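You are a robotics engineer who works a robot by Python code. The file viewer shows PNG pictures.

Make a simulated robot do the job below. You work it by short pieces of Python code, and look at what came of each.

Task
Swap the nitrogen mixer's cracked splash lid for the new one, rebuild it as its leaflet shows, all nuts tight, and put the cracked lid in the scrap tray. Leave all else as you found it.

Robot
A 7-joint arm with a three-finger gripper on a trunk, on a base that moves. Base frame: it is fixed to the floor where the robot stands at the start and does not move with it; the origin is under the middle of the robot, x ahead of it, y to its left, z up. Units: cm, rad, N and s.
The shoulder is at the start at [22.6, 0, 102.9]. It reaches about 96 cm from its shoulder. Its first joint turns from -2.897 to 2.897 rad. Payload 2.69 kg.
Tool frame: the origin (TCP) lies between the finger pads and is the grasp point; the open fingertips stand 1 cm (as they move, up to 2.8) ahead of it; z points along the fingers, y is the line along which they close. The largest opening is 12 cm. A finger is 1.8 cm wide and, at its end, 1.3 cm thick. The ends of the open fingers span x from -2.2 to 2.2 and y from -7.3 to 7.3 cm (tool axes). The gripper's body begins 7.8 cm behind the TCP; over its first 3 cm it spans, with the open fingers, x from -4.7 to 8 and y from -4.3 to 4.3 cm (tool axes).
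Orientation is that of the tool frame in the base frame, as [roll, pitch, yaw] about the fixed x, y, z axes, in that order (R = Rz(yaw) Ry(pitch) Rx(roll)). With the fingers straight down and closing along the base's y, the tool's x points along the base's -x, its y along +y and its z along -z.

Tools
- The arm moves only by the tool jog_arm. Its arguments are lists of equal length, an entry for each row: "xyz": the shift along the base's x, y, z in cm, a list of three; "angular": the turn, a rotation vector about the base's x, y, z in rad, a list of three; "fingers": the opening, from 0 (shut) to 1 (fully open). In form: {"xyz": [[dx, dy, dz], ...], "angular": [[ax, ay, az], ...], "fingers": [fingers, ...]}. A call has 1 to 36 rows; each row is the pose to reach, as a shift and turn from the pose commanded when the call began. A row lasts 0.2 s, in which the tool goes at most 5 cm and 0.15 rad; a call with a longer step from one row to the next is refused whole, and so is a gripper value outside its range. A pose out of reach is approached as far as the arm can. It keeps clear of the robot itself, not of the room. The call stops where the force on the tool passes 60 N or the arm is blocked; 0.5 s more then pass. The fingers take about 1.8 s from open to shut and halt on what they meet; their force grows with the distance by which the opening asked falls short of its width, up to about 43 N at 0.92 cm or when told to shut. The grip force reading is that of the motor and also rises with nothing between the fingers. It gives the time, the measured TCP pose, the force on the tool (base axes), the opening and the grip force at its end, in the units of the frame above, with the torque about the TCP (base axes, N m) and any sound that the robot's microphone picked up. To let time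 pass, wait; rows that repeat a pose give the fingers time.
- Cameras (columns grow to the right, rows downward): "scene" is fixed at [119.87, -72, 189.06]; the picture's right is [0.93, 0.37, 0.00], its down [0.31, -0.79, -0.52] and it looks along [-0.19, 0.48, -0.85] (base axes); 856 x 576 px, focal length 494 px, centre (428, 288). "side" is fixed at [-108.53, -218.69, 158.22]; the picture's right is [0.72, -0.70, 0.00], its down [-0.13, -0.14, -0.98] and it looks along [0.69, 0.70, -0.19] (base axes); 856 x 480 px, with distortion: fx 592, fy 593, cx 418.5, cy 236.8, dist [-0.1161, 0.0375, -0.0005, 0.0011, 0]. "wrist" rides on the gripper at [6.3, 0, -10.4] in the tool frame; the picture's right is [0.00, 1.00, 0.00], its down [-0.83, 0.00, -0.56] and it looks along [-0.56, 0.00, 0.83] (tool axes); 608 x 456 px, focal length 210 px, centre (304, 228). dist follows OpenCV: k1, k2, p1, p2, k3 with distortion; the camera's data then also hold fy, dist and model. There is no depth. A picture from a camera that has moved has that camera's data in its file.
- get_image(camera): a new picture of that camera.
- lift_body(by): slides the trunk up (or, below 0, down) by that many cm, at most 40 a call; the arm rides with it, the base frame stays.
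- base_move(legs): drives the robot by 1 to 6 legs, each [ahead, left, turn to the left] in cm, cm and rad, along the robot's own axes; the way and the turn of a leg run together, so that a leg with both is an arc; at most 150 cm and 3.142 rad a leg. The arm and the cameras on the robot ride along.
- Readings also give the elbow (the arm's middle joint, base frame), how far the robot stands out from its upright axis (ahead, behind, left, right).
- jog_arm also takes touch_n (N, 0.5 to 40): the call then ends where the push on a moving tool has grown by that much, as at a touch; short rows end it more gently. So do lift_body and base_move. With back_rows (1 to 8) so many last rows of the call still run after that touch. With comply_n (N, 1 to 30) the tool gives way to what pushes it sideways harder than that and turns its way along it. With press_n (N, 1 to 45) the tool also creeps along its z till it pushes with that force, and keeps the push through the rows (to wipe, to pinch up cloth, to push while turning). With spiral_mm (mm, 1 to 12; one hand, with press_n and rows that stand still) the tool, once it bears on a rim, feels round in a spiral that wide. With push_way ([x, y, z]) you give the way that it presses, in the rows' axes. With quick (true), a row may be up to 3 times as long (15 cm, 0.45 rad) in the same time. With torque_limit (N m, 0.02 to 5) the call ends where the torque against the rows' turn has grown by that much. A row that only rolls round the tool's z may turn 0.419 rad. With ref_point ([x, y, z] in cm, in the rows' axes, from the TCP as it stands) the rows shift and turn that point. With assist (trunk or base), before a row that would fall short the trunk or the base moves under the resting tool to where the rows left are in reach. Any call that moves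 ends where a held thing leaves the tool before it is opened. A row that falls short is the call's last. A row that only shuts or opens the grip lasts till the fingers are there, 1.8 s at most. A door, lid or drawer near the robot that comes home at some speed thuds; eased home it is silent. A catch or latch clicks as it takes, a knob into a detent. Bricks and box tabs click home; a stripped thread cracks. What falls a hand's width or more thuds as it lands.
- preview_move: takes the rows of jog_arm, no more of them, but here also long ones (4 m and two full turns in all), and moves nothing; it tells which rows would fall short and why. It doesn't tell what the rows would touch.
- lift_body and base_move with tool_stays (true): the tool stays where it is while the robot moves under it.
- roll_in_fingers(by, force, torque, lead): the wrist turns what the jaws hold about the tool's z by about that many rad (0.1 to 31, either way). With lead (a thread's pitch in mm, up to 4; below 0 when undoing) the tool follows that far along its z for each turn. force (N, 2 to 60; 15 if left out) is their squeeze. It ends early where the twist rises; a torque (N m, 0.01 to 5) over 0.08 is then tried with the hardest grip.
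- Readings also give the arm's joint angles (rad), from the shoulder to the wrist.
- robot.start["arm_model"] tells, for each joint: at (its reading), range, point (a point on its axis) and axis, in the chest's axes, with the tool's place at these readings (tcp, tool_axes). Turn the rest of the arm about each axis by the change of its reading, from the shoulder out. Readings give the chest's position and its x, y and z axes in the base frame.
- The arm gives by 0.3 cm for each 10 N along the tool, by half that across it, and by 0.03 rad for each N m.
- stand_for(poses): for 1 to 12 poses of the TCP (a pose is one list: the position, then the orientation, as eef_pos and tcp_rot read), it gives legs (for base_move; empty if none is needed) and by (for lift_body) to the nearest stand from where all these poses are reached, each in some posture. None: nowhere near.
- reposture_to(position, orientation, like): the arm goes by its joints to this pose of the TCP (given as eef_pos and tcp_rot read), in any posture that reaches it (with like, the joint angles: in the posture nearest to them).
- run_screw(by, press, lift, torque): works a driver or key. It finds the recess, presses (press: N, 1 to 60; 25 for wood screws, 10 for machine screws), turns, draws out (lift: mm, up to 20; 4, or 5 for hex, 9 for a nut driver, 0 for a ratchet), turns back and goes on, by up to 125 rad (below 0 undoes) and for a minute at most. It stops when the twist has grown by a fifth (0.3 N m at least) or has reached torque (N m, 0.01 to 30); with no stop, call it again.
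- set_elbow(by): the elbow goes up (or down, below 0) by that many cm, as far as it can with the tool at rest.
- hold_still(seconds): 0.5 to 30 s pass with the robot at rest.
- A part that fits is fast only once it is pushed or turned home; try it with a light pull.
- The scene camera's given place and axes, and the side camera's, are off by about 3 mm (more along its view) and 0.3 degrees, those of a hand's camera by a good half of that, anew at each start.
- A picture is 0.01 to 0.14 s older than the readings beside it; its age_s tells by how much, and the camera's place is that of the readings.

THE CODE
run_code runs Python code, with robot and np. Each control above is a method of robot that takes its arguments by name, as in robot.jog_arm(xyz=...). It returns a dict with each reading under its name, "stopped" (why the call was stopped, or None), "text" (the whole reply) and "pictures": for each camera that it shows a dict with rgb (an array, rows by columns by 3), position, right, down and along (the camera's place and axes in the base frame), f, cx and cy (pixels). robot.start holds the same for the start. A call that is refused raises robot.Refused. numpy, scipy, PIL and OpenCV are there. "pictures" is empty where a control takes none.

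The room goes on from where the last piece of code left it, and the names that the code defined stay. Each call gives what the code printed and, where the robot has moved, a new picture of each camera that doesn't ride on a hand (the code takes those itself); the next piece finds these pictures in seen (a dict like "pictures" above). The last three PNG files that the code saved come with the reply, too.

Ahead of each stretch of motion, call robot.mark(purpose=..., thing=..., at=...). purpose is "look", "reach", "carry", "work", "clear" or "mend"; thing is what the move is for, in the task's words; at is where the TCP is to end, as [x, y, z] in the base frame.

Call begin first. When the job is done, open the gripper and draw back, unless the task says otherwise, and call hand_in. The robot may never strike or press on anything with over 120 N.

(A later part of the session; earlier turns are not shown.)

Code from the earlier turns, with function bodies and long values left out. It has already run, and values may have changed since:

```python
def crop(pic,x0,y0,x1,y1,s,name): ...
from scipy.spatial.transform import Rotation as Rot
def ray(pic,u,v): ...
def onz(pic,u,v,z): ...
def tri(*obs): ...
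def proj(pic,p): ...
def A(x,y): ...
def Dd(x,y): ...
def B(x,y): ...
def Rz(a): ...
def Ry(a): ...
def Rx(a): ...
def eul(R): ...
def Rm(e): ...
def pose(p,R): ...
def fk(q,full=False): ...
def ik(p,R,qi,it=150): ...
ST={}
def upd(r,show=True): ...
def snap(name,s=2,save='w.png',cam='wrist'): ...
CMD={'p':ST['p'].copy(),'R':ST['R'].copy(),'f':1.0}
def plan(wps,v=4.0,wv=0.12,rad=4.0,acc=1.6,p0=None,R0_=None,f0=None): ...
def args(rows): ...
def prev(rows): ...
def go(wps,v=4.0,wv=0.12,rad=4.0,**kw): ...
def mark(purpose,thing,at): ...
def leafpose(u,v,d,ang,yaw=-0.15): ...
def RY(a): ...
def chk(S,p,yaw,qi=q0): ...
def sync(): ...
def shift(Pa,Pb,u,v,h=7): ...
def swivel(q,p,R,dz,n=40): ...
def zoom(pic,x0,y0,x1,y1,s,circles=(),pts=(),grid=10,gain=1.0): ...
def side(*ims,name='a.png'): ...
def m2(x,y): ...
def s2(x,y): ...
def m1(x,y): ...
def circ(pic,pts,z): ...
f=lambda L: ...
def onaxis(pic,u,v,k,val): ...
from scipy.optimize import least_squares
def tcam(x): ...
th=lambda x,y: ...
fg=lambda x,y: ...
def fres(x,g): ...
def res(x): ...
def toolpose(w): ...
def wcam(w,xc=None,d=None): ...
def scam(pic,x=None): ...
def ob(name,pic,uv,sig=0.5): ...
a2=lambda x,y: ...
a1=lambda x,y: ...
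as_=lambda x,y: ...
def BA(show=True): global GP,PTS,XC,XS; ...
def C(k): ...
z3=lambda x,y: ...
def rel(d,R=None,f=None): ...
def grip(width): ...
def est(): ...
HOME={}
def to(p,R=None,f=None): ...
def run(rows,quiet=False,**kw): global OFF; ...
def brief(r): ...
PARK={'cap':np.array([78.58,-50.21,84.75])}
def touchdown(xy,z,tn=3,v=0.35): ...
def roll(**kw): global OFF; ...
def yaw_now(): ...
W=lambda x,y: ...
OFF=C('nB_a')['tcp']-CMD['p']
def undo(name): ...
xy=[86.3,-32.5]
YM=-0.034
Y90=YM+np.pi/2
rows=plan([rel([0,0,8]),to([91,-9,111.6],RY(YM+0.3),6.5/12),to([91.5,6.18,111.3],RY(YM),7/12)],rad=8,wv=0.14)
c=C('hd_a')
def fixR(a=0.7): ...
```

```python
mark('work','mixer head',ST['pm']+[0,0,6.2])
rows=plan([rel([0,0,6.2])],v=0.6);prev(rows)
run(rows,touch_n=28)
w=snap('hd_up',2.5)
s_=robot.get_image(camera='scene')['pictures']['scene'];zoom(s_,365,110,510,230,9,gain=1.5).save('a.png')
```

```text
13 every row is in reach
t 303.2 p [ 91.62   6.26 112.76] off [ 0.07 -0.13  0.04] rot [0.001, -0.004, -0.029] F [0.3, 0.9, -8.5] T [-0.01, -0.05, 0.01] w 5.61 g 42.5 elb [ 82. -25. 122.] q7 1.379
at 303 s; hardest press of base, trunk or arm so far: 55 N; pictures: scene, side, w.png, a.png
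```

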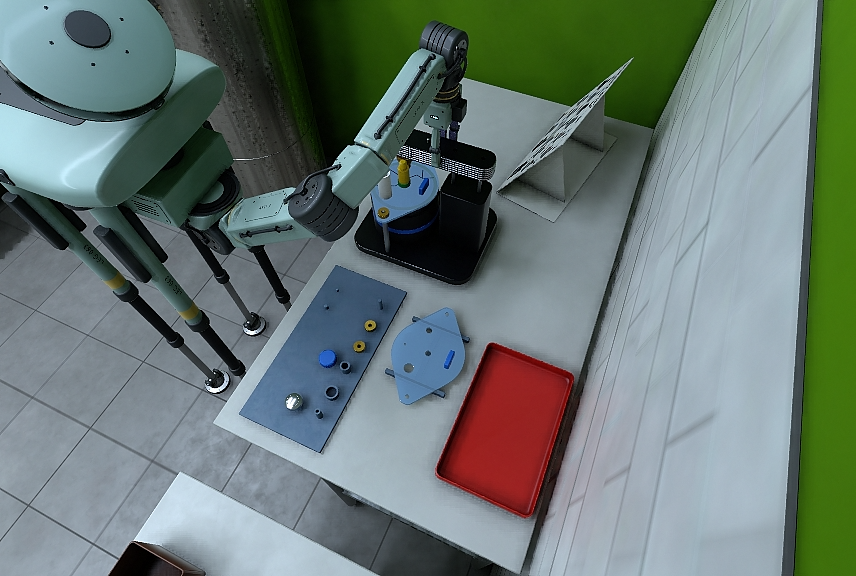

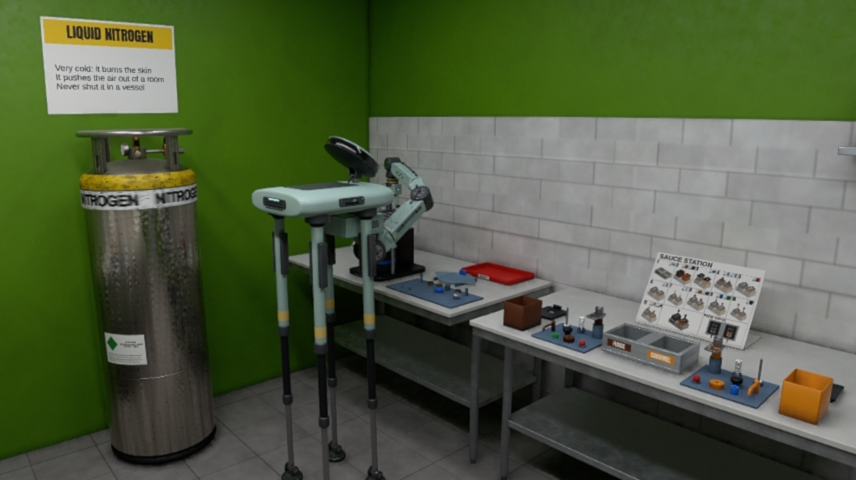

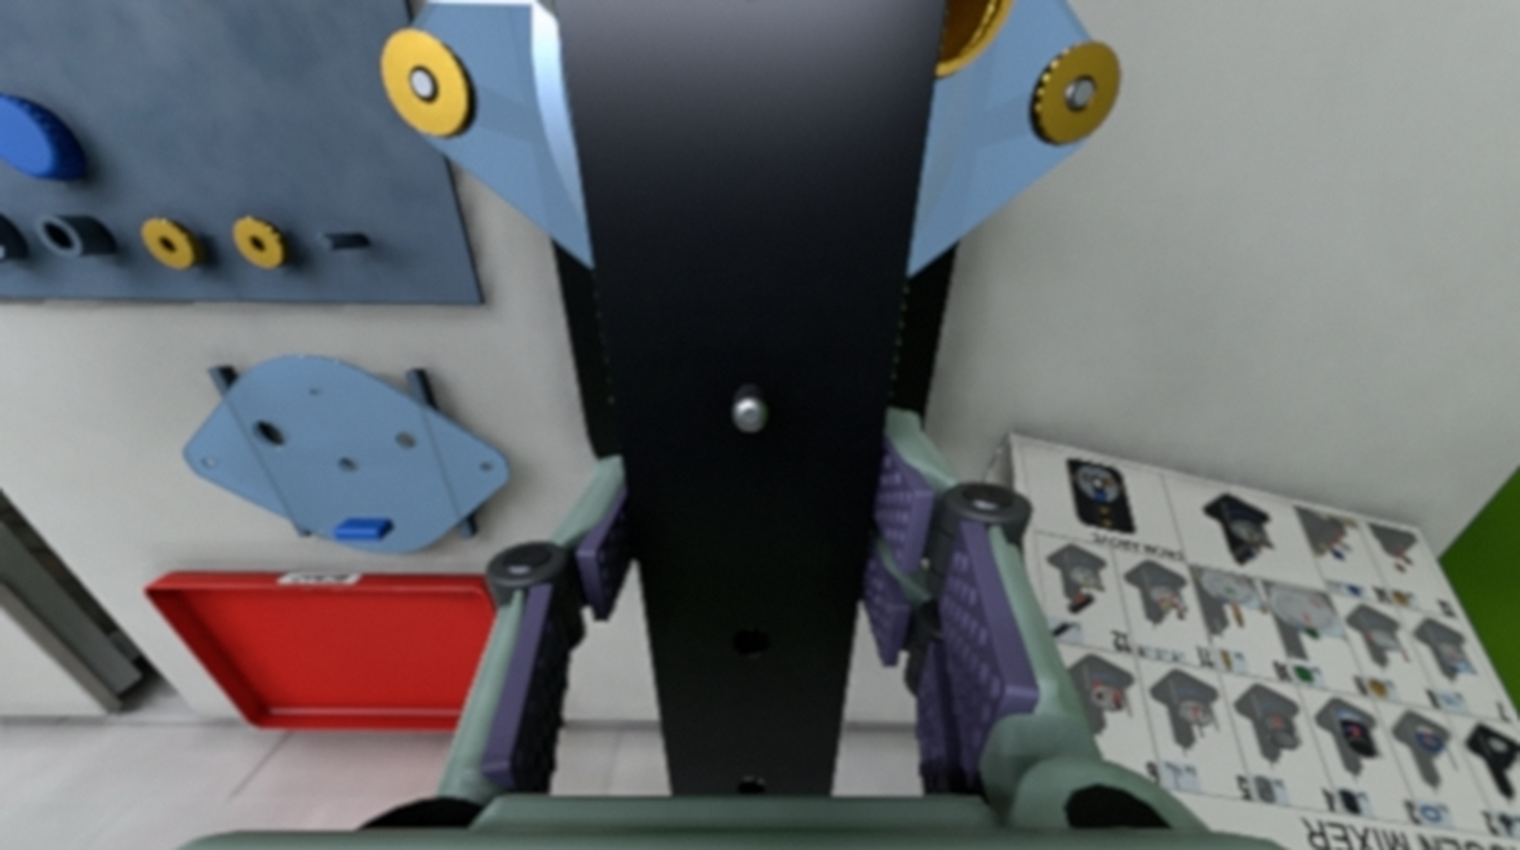

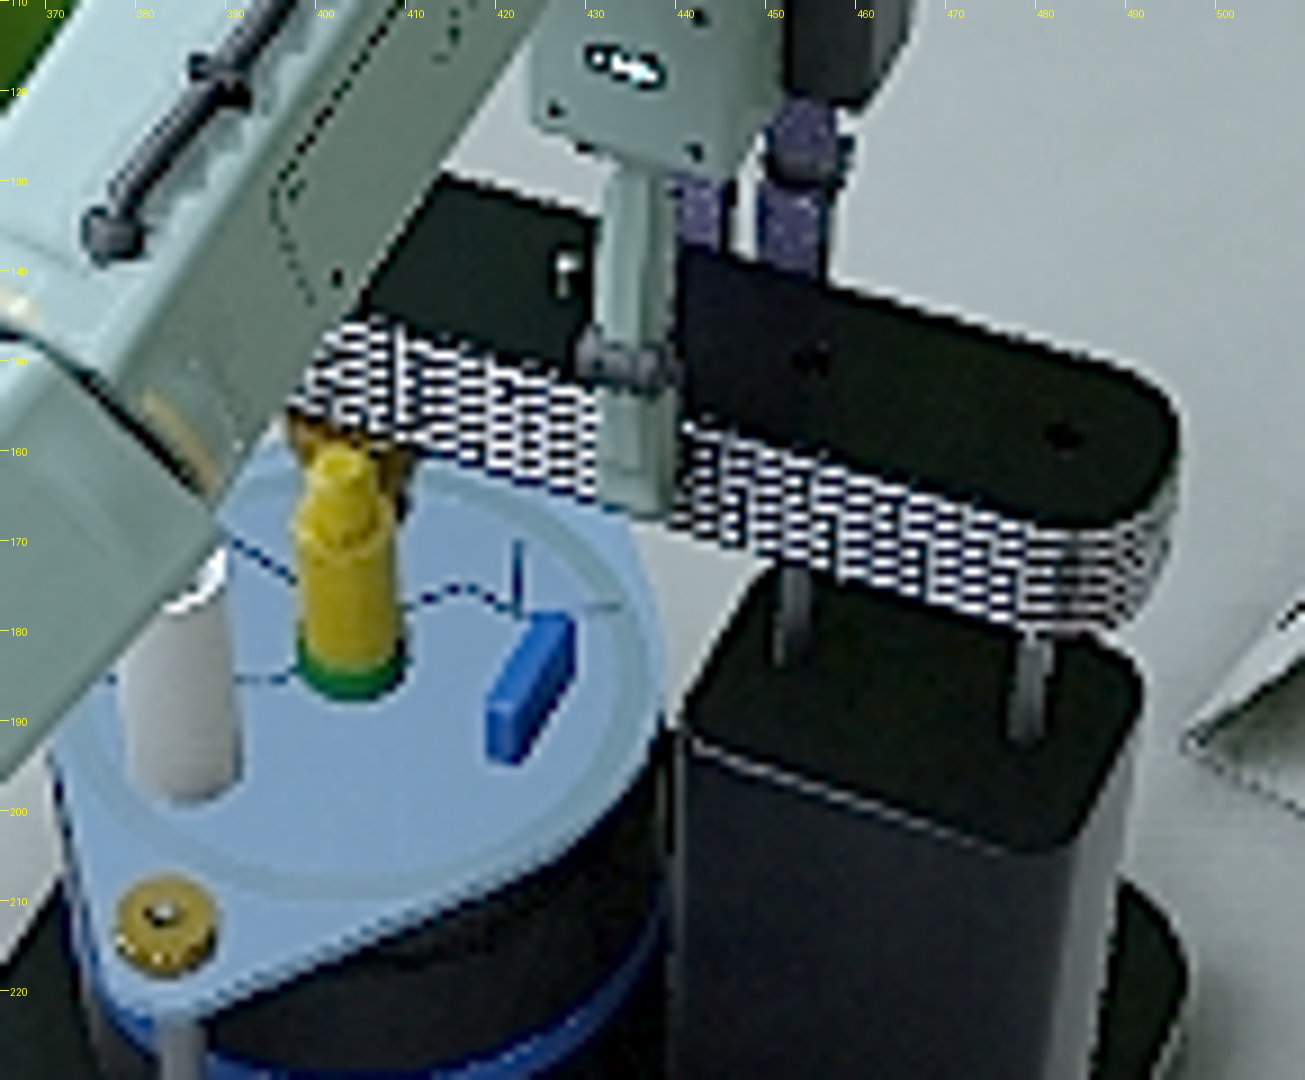

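```python
xy=[72.8,-43.5]
mark('carry','mixer head',[*xy,83.9])
rows=plan([to([87,-21,112.3],RY(YM+0.6)),to([*xy,93],RY(Y90)),to([*xy,85.0])],rad=9,v=3.5);prev(rows)
run(rows)
w=snap('hd_p0',2.5)
```

```text
22 every row is in reach
t 308.1 p [ 72.86 -43.39  85.04] off [ 0.07 -0.13  0.04] rot [0.005, 0.007, 1.538] F [0.0, 0.1, -8.3] T [0.05, 0.0, -0.02] w 5.61 g 42.5 elb [ 40. -58. 105.] q7 -1.019
at 308 s; hardest press of base, trunk or arm so far: 55 N; pictures: scene, side, w.png
```

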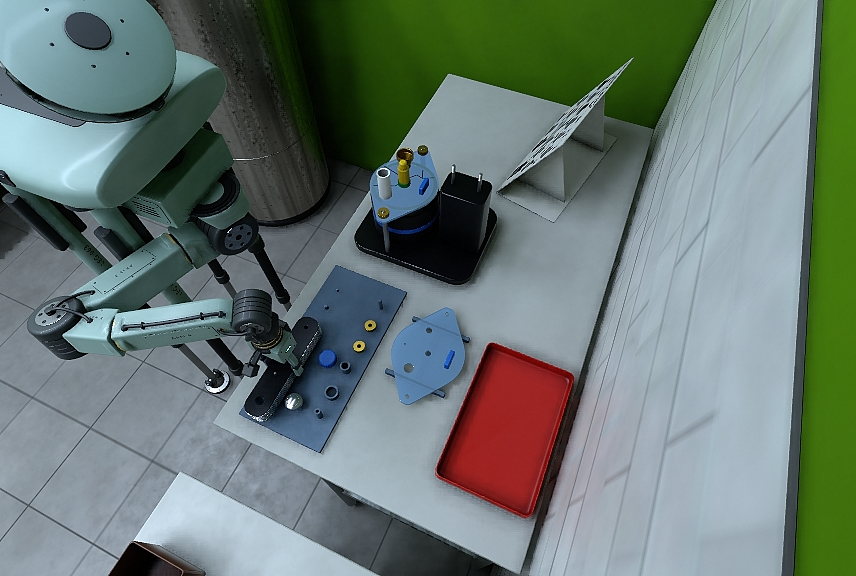

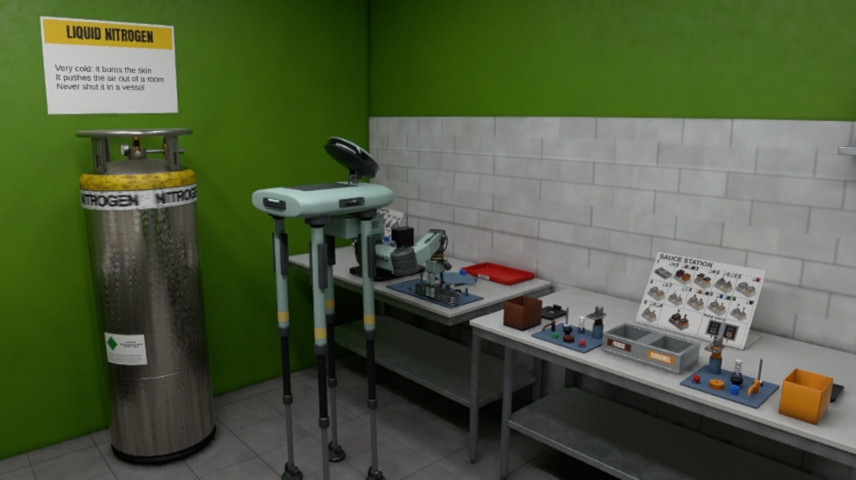

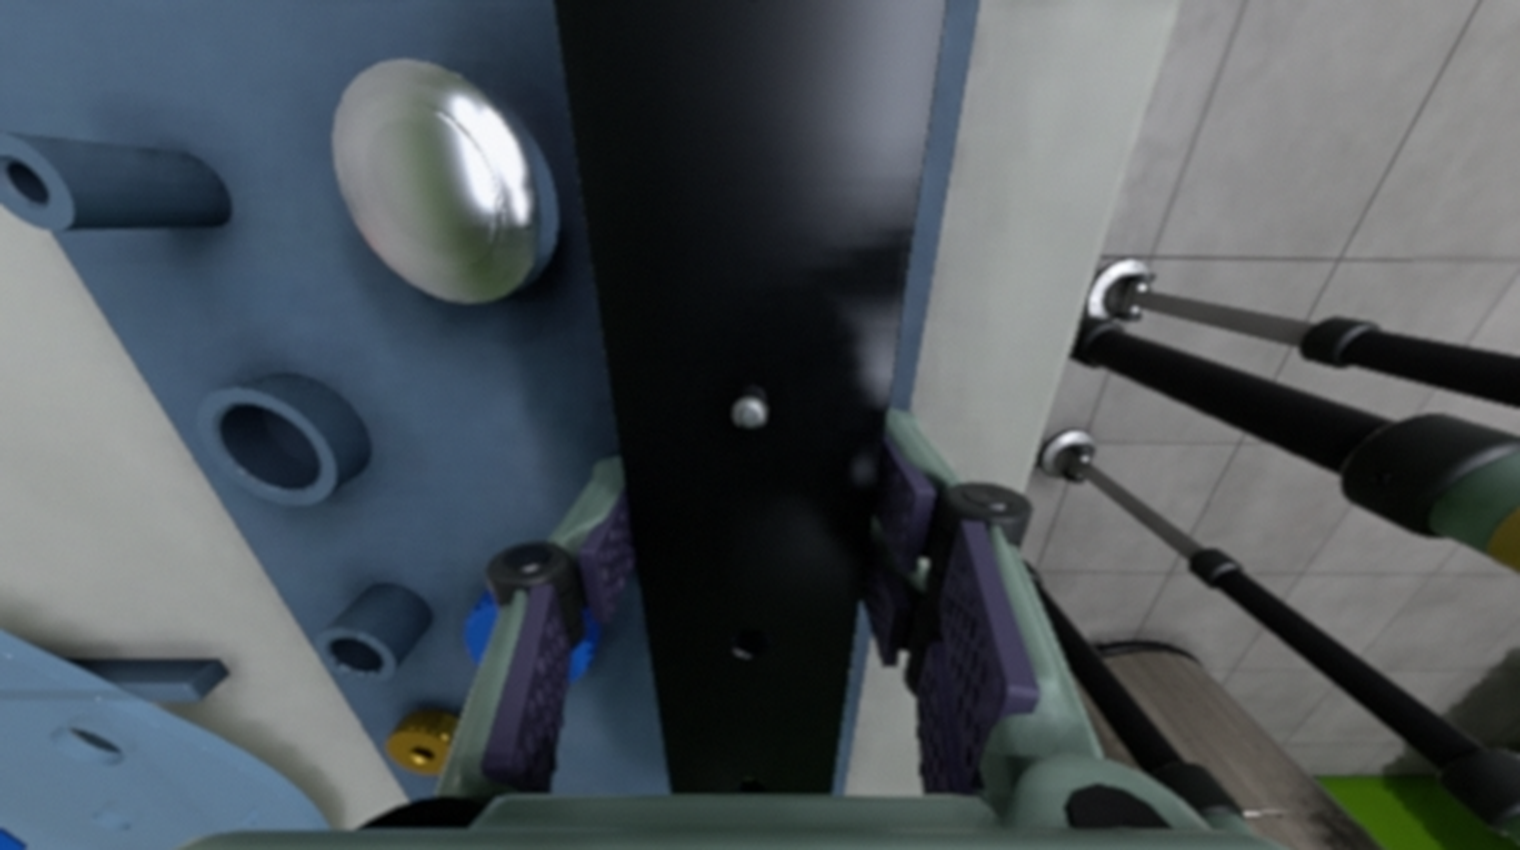

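```python
S4=seen['scene']
fixR(0.5)
r=go([to([*xy,83.2],RY(Y90))],v=0.3,touch_n=8)
PARK['head']=CMD['p']+OFF
w=snap('hd_p',save=None)
SC=scam(S4)
zoom(SC,365,135,450,225,14,circles=[(79.7,12.16,101.0,2.2),(79.7,12.16,100.2,2.2),(79.02,1.38,104.43,1.6),(81.8,6.53,103.3,1.25),(81.8,6.53,105.3,0.65),(81.8,6.53,96.95,1.45),(81.8,6.53,98.1,1.45),(75.83,6.69,98.55,1.27)],gain=1.3).save('a.png')
```

```text
t 309.6 p [ 72.91 -43.5   84.75] off [ 0.07 -0.13  0.04] rot [-0.003, 0.007, 1.534] F [-0.4, 0.4, -6.1] T [0.16, -0.03, 0.04] w 5.61 g 42.3 elb [ 40. -58. 105.] q7 -1.016
    stopped in row 5: the force on the tool changed by as much as was asked; the commanded pose now lies on the row's line, as far along as the tool got
at 310 s; hardest press of base, trunk or arm so far: 55 N; pictures: scene, side, a.png
```

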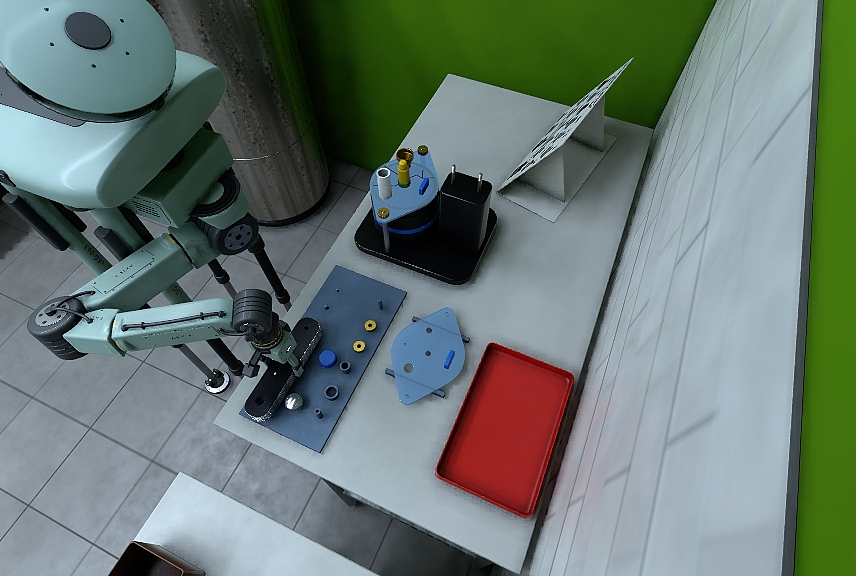

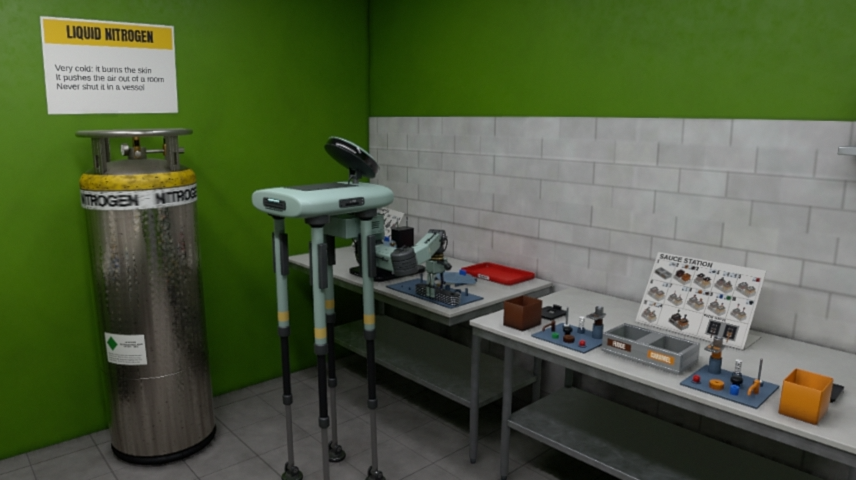

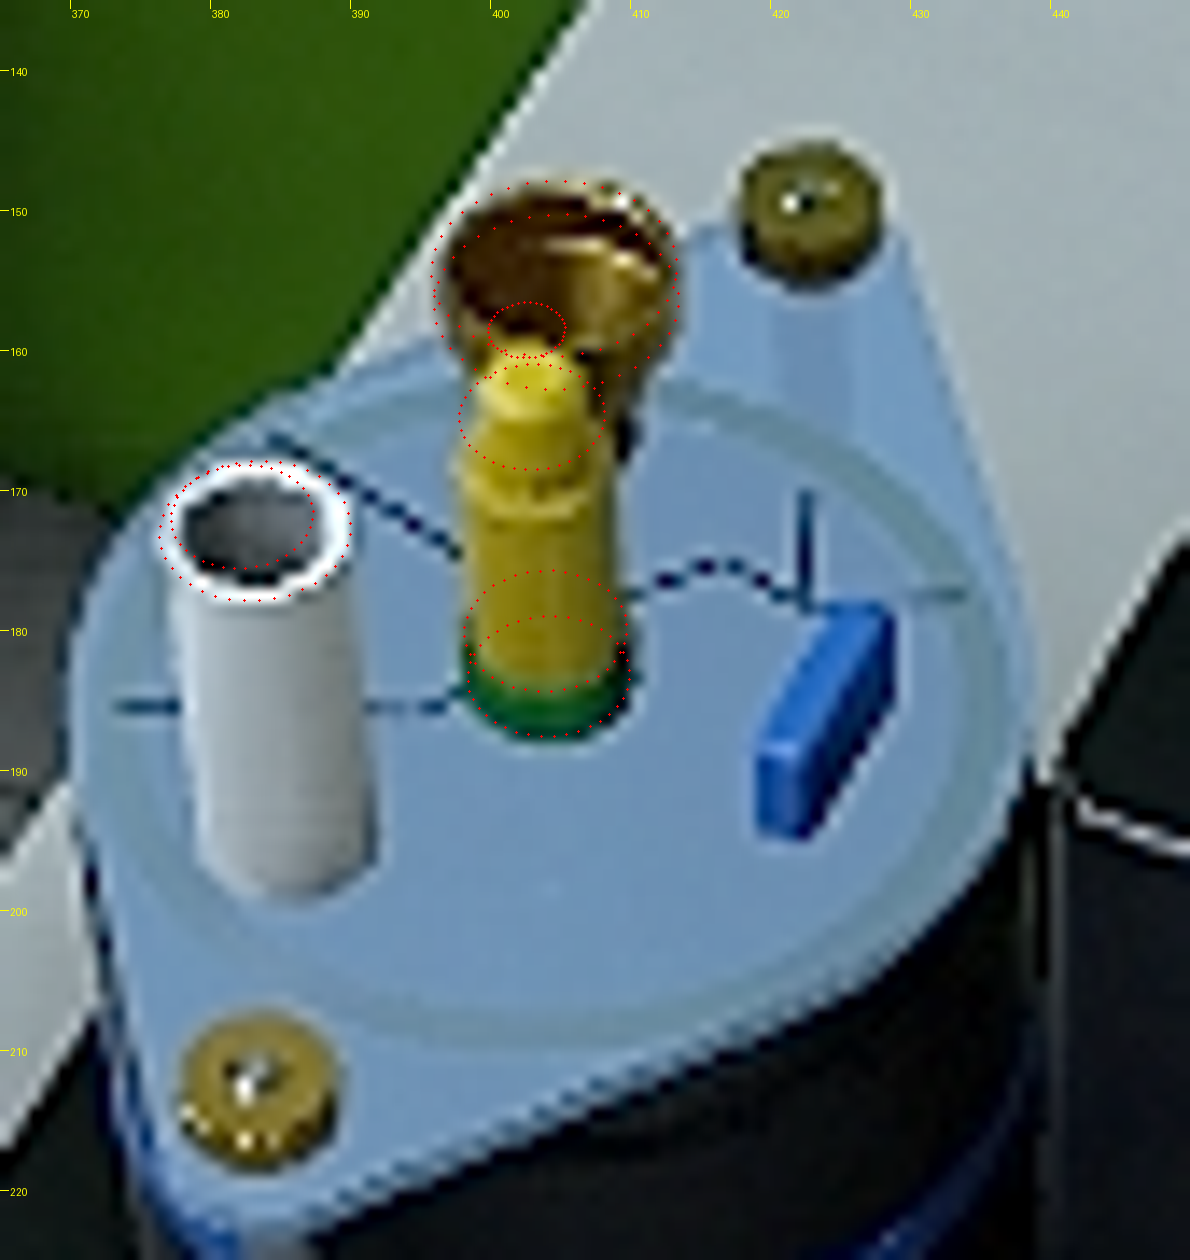

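```python
r=run([(CMD['p']+[0,0,-0.12],CMD['R'],0),(CMD['p']+[0,0,-0.22],CMD['R'],0)])
PARK['head']=ST['pm'].copy()
if r['wrist_force'][2]>-4:
    mark('clear','mixer head',[*xy,90])
    grip(6.8)
    snap('hd_rel',save=None)
    mark('reach','funnel',[79.7,12.16,102.3])
    rows=plan([rel([0,0,8]),to([81,-14,109.5],None,5.8/12),to([79.7,12.16,109.5]),to([79.7,12.16,105.5])],rad=7)
    prev(rows);run(rows)
    w=snap('fu_a',2.5)
```

```text
t 310.2 p [ 72.91 -43.5   84.75] off [ 0.11 -0.13  0.11] rot [-0.003, 0.007, 1.534] F [-0.9, 1.4, -0.6] T [-0.22, -0.14, 0.0] w 5.61 g 41.3 elb [ 40. -58. 105.] q7 -1.018
t 311.9 p [ 72.93 -43.51  84.78] off [ 0.15 -0.14  0.17] rot [-0.003, 0.004, 1.534] F [-0.2, 0.3, -1.0] T [0.0, 0.01, 0.01] w 6.77 g 0.0 elb [ 40. -58. 105.] q7 -1.018
    mean force: [-0.38, -0.06, -2.2]
21 every row is in reach
t 316.5 p [ 79.77  12.21 105.27] off [ 0.2  -0.1   0.01] rot [-0.002, -0.0, 1.539] F [-0.6, 0.0, -0.4] T [0.0, -0.01, -0.01] w 5.74 g 0.0 elb [ 83. -22. 120.] q7 0.208
at 316 s; hardest press of base, trunk or arm so far: 55 N; pictures: scene, side, w.png
```

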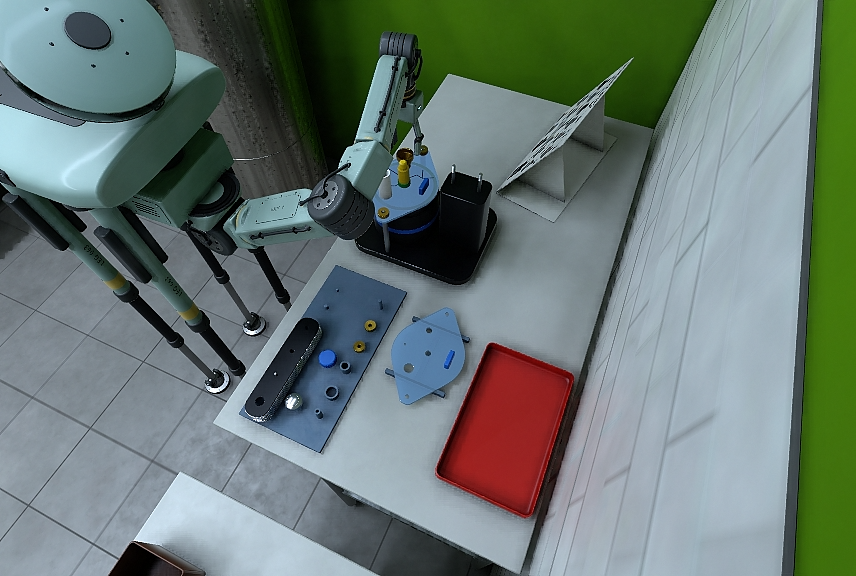

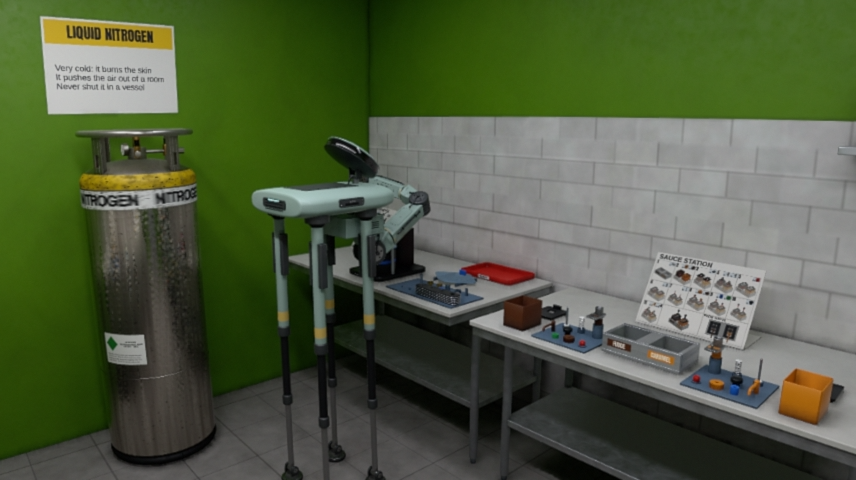

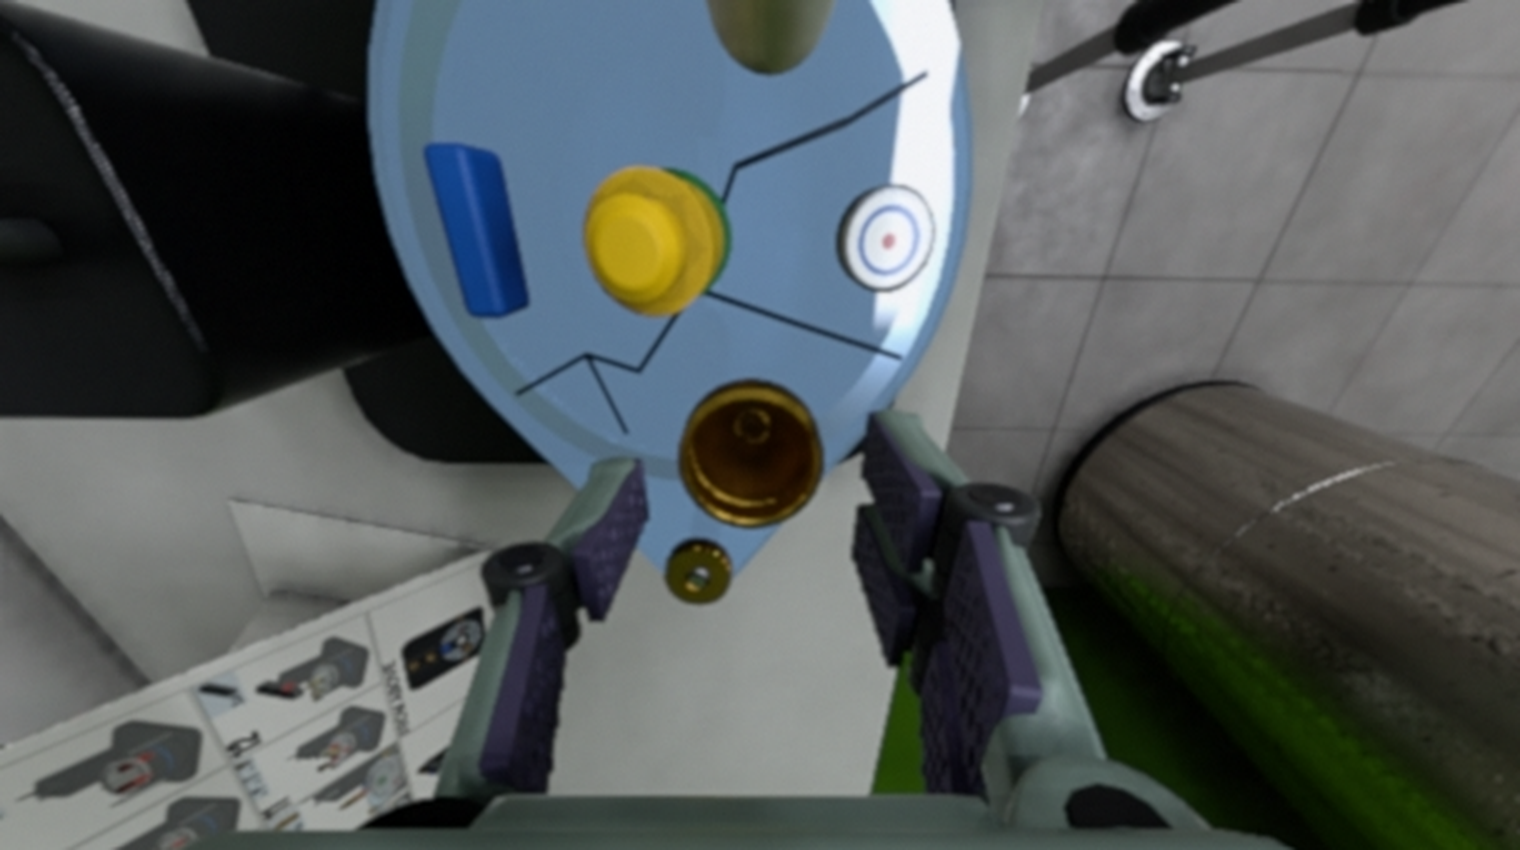

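```python
from scipy.ndimage import map_coordinates,gaussian_filter
def projN(c,P_):
    q=P_-c['position'];d=q@c['along'];return np.c_[c['cx']+c['f']*(q@c['right'])/d,c['cy']+c['f']*(q@c['down'])/d]
def cpts(x,a): return np.c_[x[0]+x[3]*np.cos(a),x[1]+x[3]*np.sin(a),np.full(len(a),x[2])]
def edges(c,x,a,rng):
    im=c['rgb'].astype(float);uv=projN(c,cpts(x,a));t=projN(c,cpts(x,a+0.01))-uv;n=np.c_[t[:,1],-t[:,0]];n/=np.linalg.norm(n,axis=1)[:,None]
    s=np.arange(-rng-0.5,rng+0.51,0.25);P_=uv[:,None,:]+s[None,:,None]*n[:,None,:]
    v=np.stack([map_coordinates(im[...,k],[P_[...,1]-0.5,P_[...,0]-0.5],order=3,mode='nearest') for k in range(3)],-1)
    g=np.linalg.norm(v[:,4:]-v[:,:-4],axis=-1);ss=s[2:-2];i=g.argmax(1)
    ok=(i>0)&(i<len(ss)-1)
    return uv+ss[i][:,None]*n,n,ok*np.minimum(g.max(1)/15,1)
def fitc(cs,x,free=(0,1,3),arcs=None,rngs=(3,2,1.5)):
    x=np.array(x,float);free=list(free)
    if not isinstance(cs,list): cs=[cs];arcs=[arcs]
    arcs=arcs or [None]*len(cs)
    As=[np.radians(np.arange(0,360,5)) if a is None else np.radians(np.concatenate([np.arange(u,v,5) for u,v in a])) for a in arcs]
    for rng in rngs:
        E=[edges(c,x,a,rng) for c,a in zip(cs,As)]
        def res(y):
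            xx=x.copy();xx[free]=y
            return np.concatenate([w*((projN(c,cpts(xx,a))-e)*n).sum(1) for c,a,(e,n,w) in zip(cs,As,E)])
        s=least_squares(res,x[free],loss='cauchy',f_scale=0.4);x[free]=s.x
    return x,round(float(np.median(np.abs(s.fun))),2)
c=C('fu_a')
print(c['tcp'])
for n,x0,ks in [('funnel',(79.7,12.16,101,2.2),['m2','m3','cap_g','cap_up','knob_a','fu_a']),('probe',(75.83,6.69,98.55,1.27),['m2','m3','cap_g','cap_up','fu_a']),('tube',(79.02,1.38,104.43,1.62),['m2','m3','cap_g','cap_up','knob_a'])]:
    xm,e=fitc([C(k) for k in ks],x0,(0,1,2,3));print(n,xm,e)
    for k in ks: print('   ',k,*fitc(C(k),xm))
xf,e=fitc(c,(79.7,12.16,101,2.2))
zoom(c,160,40,390,250,6,circles=[xf,(81.8,6.53,102.4,1.3),(81.8,6.53,104.2,0.75),(81.8,6.53,98.1,1.47),(75.83,6.69,98.55,1.27),(82.21,18.07,98.3,1.47)],gain=1.5).save('a.png')
```

```text
[ 79.77  12.21 105.27]
funnel [ 79.83  12.13 100.68   2.26] 0.5
    m2 [ 79.85  12.16 100.68   2.27] 0.4
    m3 [ 79.76  12.05 100.68   2.26] 0.28
    cap_g [ 79.89  12.1  100.68   2.29] 0.37
    cap_up [ 79.78  12.09 100.68   2.27] 0.44
    knob_a [ 79.81  12.19 100.68   2.23] 0.07
    fu_a [ 79.82  12.14 100.68   2.29] 0.46
probe [75.78  6.65 98.56  1.17] 0.27
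    m2 [75.8   6.69 98.56  1.18] 0.23
    m3 [75.77  6.63 98.56  1.17] 0.21
    cap_g [75.85  6.67 98.56  1.16] 0.23
    cap_up [75.75  6.63 98.56  1.17] 0.23
    fu_a [75.81  6.68 98.56  1.22] 0.18
tube [ 79.07   1.29 104.22   1.63] 0.25
    m2 [ 79.13   1.32 104.22   1.64] 0.01
    m3 [ 79.04   1.3  104.22   1.62] 0.02
    cap_g [ 79.13   1.33 104.22   1.62] 0.02
    cap_up [ 79.05   1.28 104.22   1.63] 0.02
    knob_a [ 79.08   1.27 104.22   1.63] 0.06
at 316 s; hardest press of base, trunk or arm so far: 55 N; pictures: a.png
```

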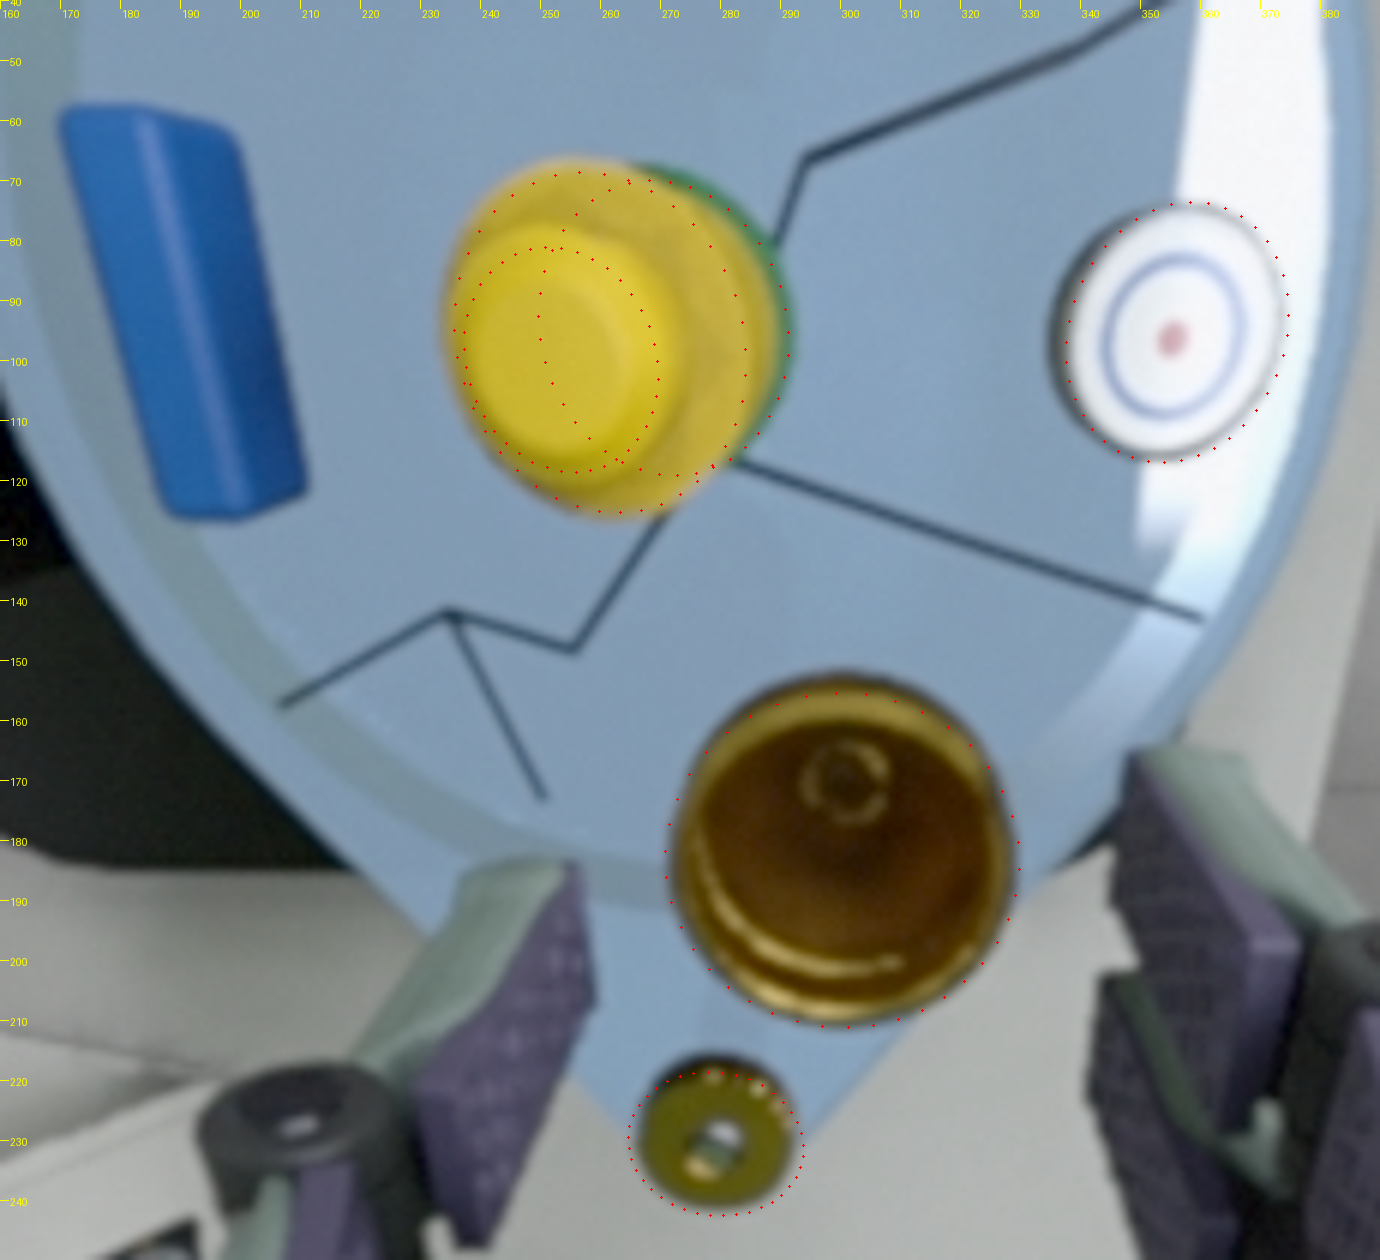

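```python
OFF=C('fu_a')['tcp']-CMD['p']
go([to([79.82,12.12,102.25],None,5.4/12)],v=2)
grip(3.7)
w=snap('fu_g',2.5);HOME['funnel']=(ST['pm'].copy(),ST['Rm'].copy())
if 3.9<ST['w']<4.7:
    mark('work','funnel',ST['pm']+[0,0,7])
    go([rel([0,0,7])],v=1,touch_n=25)
    w=snap('fu_up',2.5,'a.png')
    s_=robot.get_image(camera='scene')['pictures']['scene'];zoom(s_,365,100,460,200,10,gain=1.5).save('b.png')
```

```text
t 317.8 p [ 79.69  12.1  102.18] off [ 0.17 -0.09 -0.08] rot [-0.0, -0.002, 1.539] F [0.2, -0.2, -0.5] T [0.0, 0.0, 0.01] w 5.51 g 0.1 elb [ 83. -23. 118.] q7 0.232
t 318.5 p [ 79.69  12.09 102.2 ] off [ 0.14 -0.1  -0.09] rot [-0.0, -0.002, 1.539] F [0.6, -0.9, 0.3] T [0.0, -0.03, -0.01] w 4.27 g 22.3 elb [ 83. -23. 118.] q7 0.232
    mean force: [0.29, 0.05, 0.33]
t 321.9 p [ 79.73  12.07 109.29] off [ 0.14 -0.12 -0.06] rot [-0.002, -0.0, 1.539] F [0.1, 0.2, -0.9] T [0.02, 0.03, 0.0] w 4.27 g 21.8 elb [ 83. -22. 120.] q7 0.209
at 322 s; hardest press of base, trunk or arm so far: 55 N; pictures: scene, side, w.png, a.png, b.png
```

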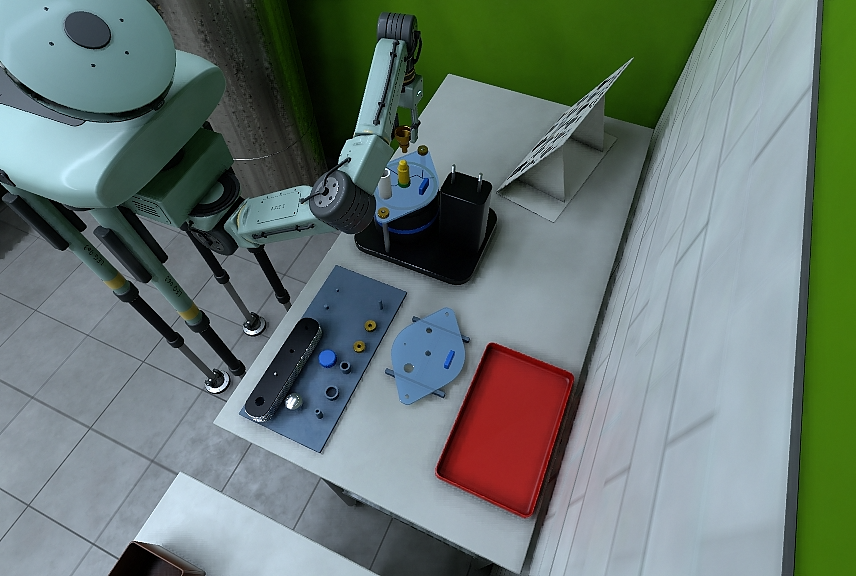

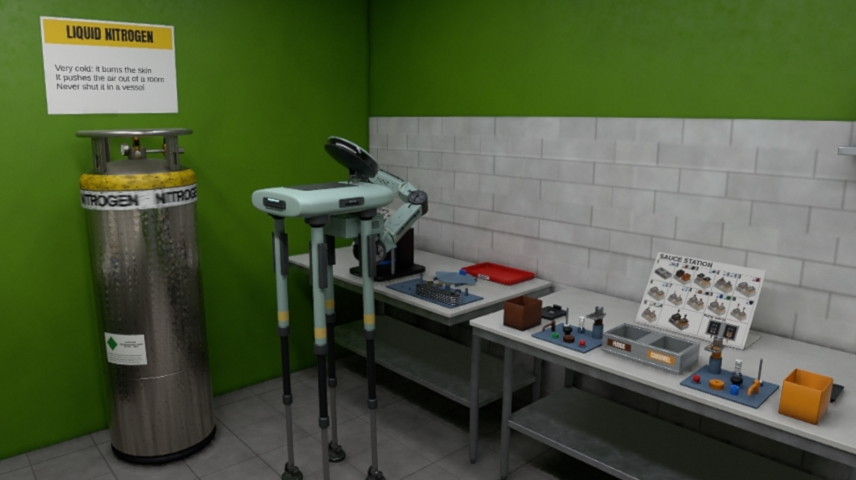

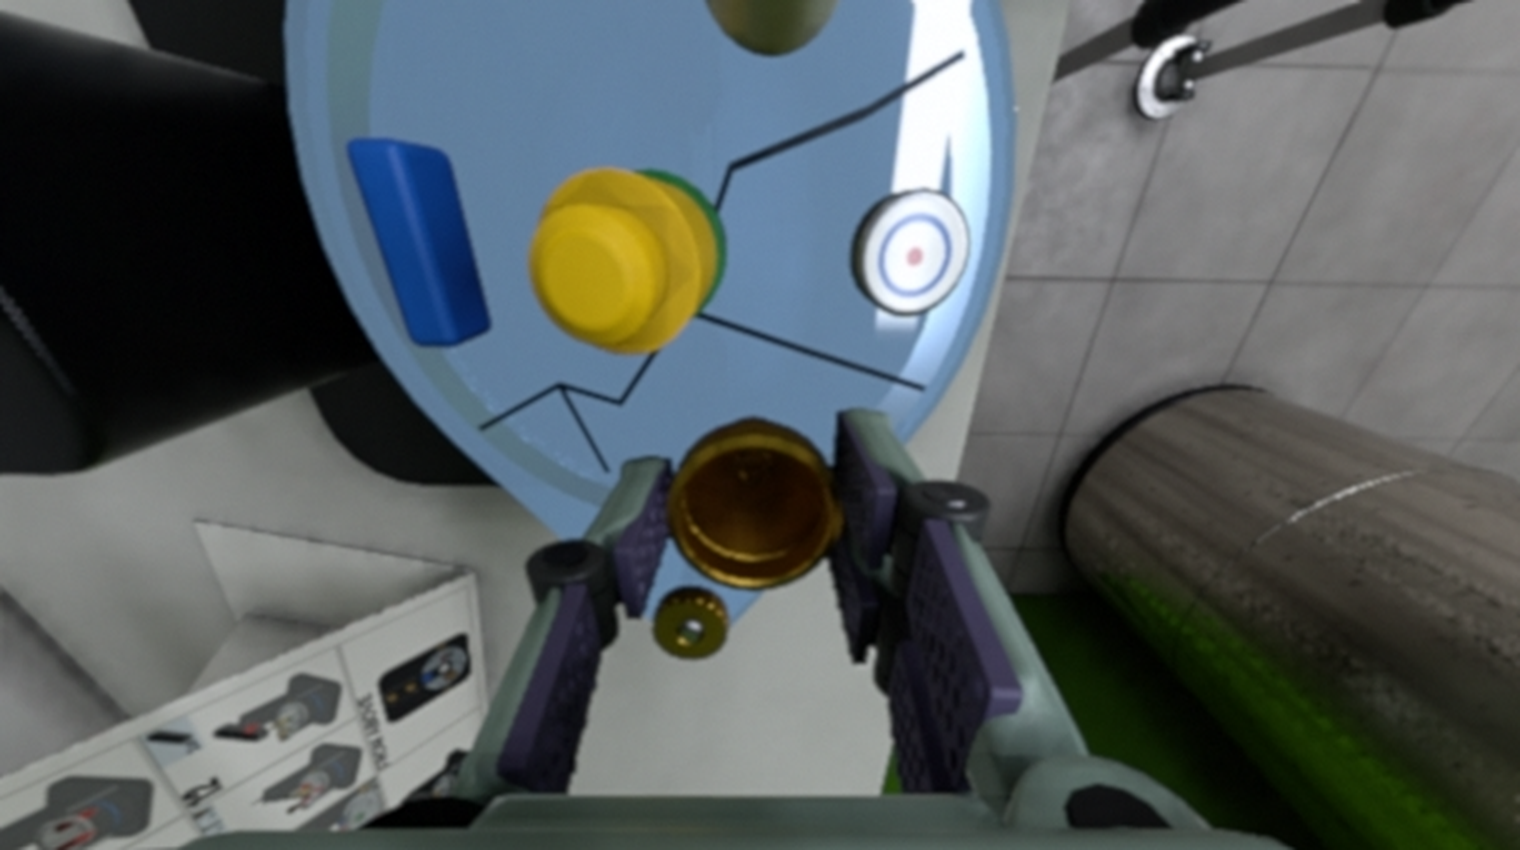

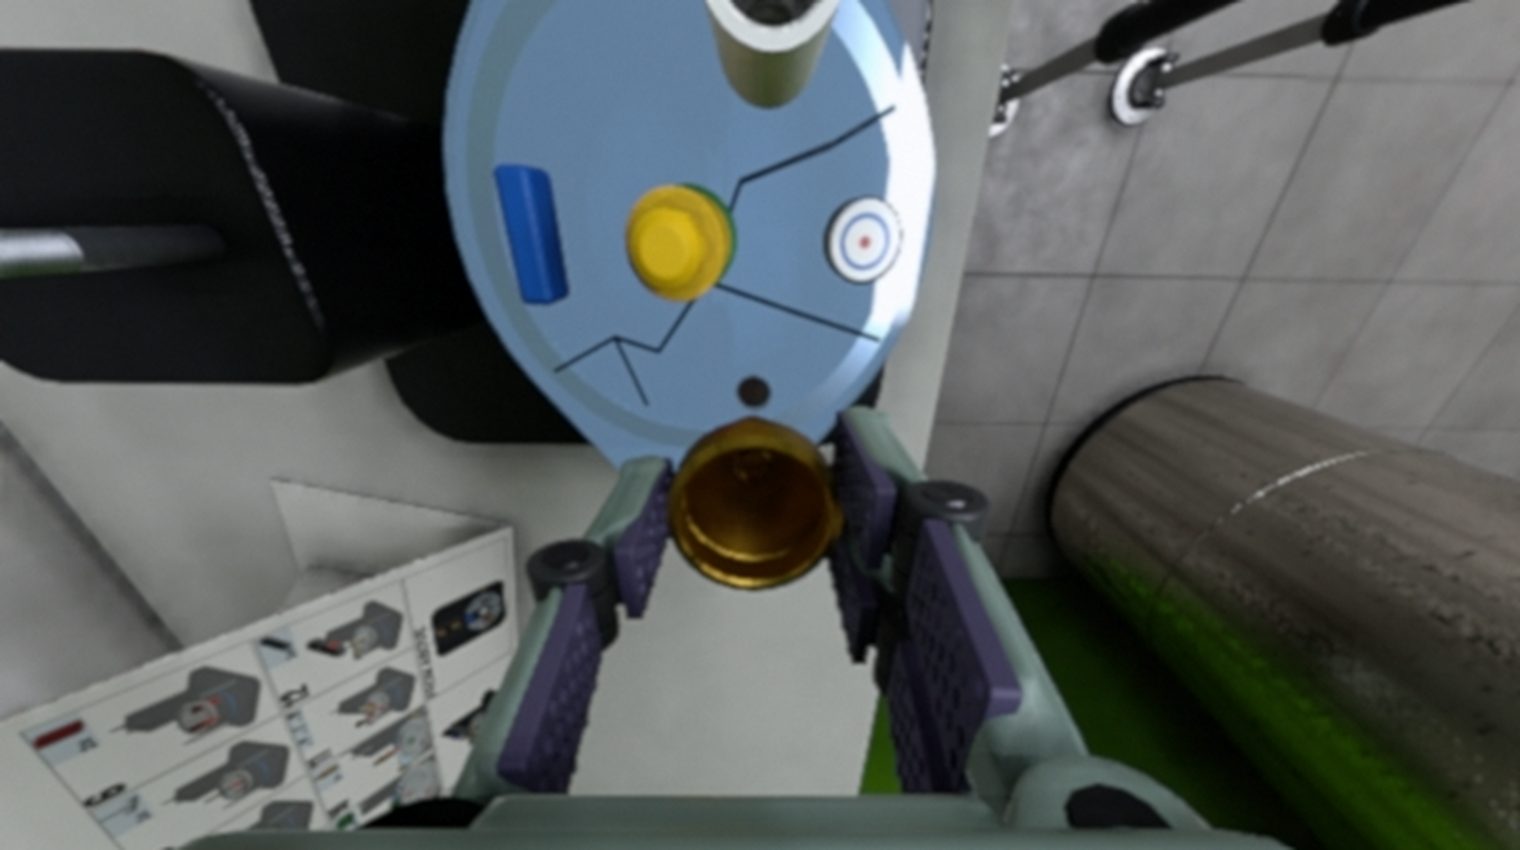

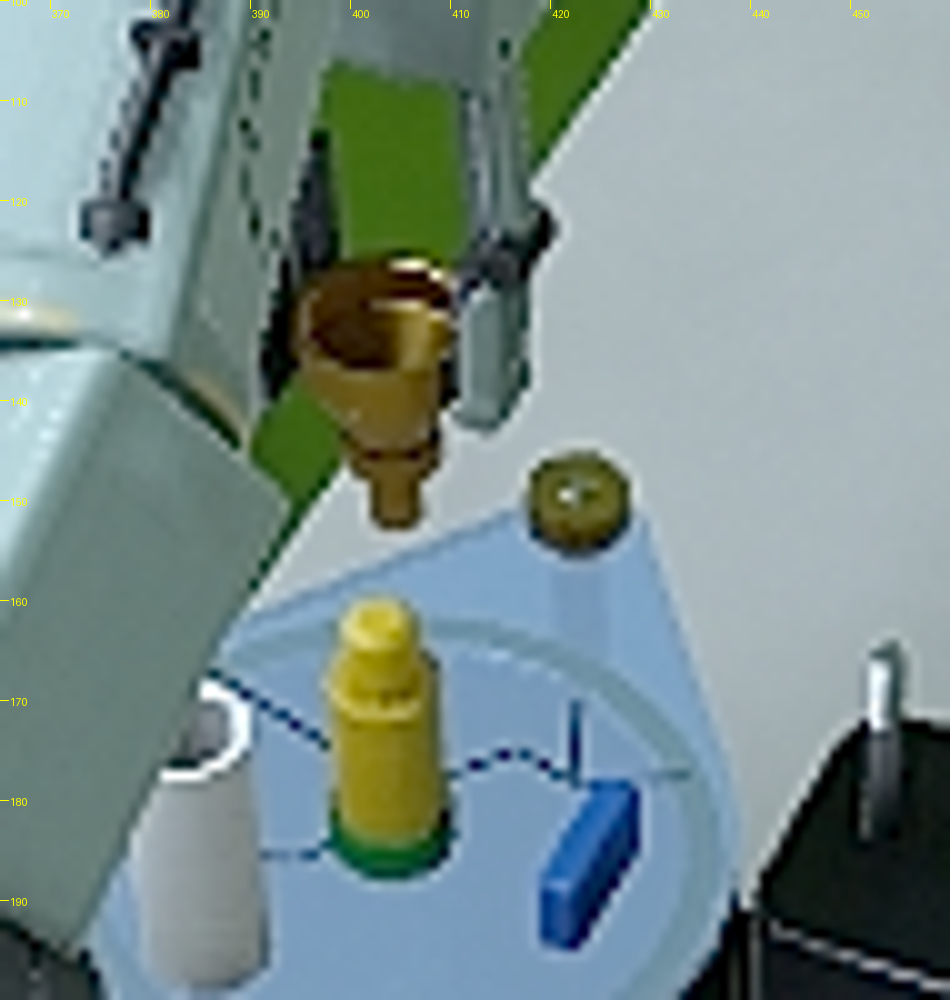

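```python
def zline(c,u,v,xy):
    o,d=ray(c,u,v);t=(np.array(xy)-o[:2])@d[:2]/(d[:2]@d[:2]);return o+t*d
print(zline(scam(s_),404.6,151.2,ST['pm'][:2]))
print('hole',fitc(C('fu_up'),(79.8,12.1,96.9,0.7)))
xy=PTS['c1'][:2]
mark('carry','funnel',[*xy,88.3])
rows=plan([to([86.5,11,112.3]),to([87,-9,112]),to([*xy,100]),to([*xy,95.5])],rad=6);prev(rows);run(rows)
w=snap('fu_b',2.5)
c=C('fu_b')
x,e=fitc(c,(*xy,83.0,0.8),arcs=[(170,370)]);print(x,e,c['tcp'])
zoom(c,270,125,335,230,10,circles=[x,(*x[:3],1.25)],gain=1.8).save('a.png')
```

```text
[ 79.79  12.09 102.06]
hole (array([79.8 , 12.13, 96.9 ,  0.65]), 0.24)
19 every row is in reach
t 326.2 p [ 85.46 -38.47  95.6 ] off [ 0.1  -0.08  0.01] rot [-0.001, -0.003, 1.539] F [0.1, -0.3, -0.6] T [0.02, 0.05, 0.0] w 4.27 g 22.0 elb [ 56. -58. 113.] q7 -0.869
[ 85.47 -38.4   83.     0.75] 0.05 [ 85.46 -38.47  95.6 ]
at 326 s; hardest press of base, trunk or arm so far: 55 N; pictures: scene, side, w.png, a.png
```

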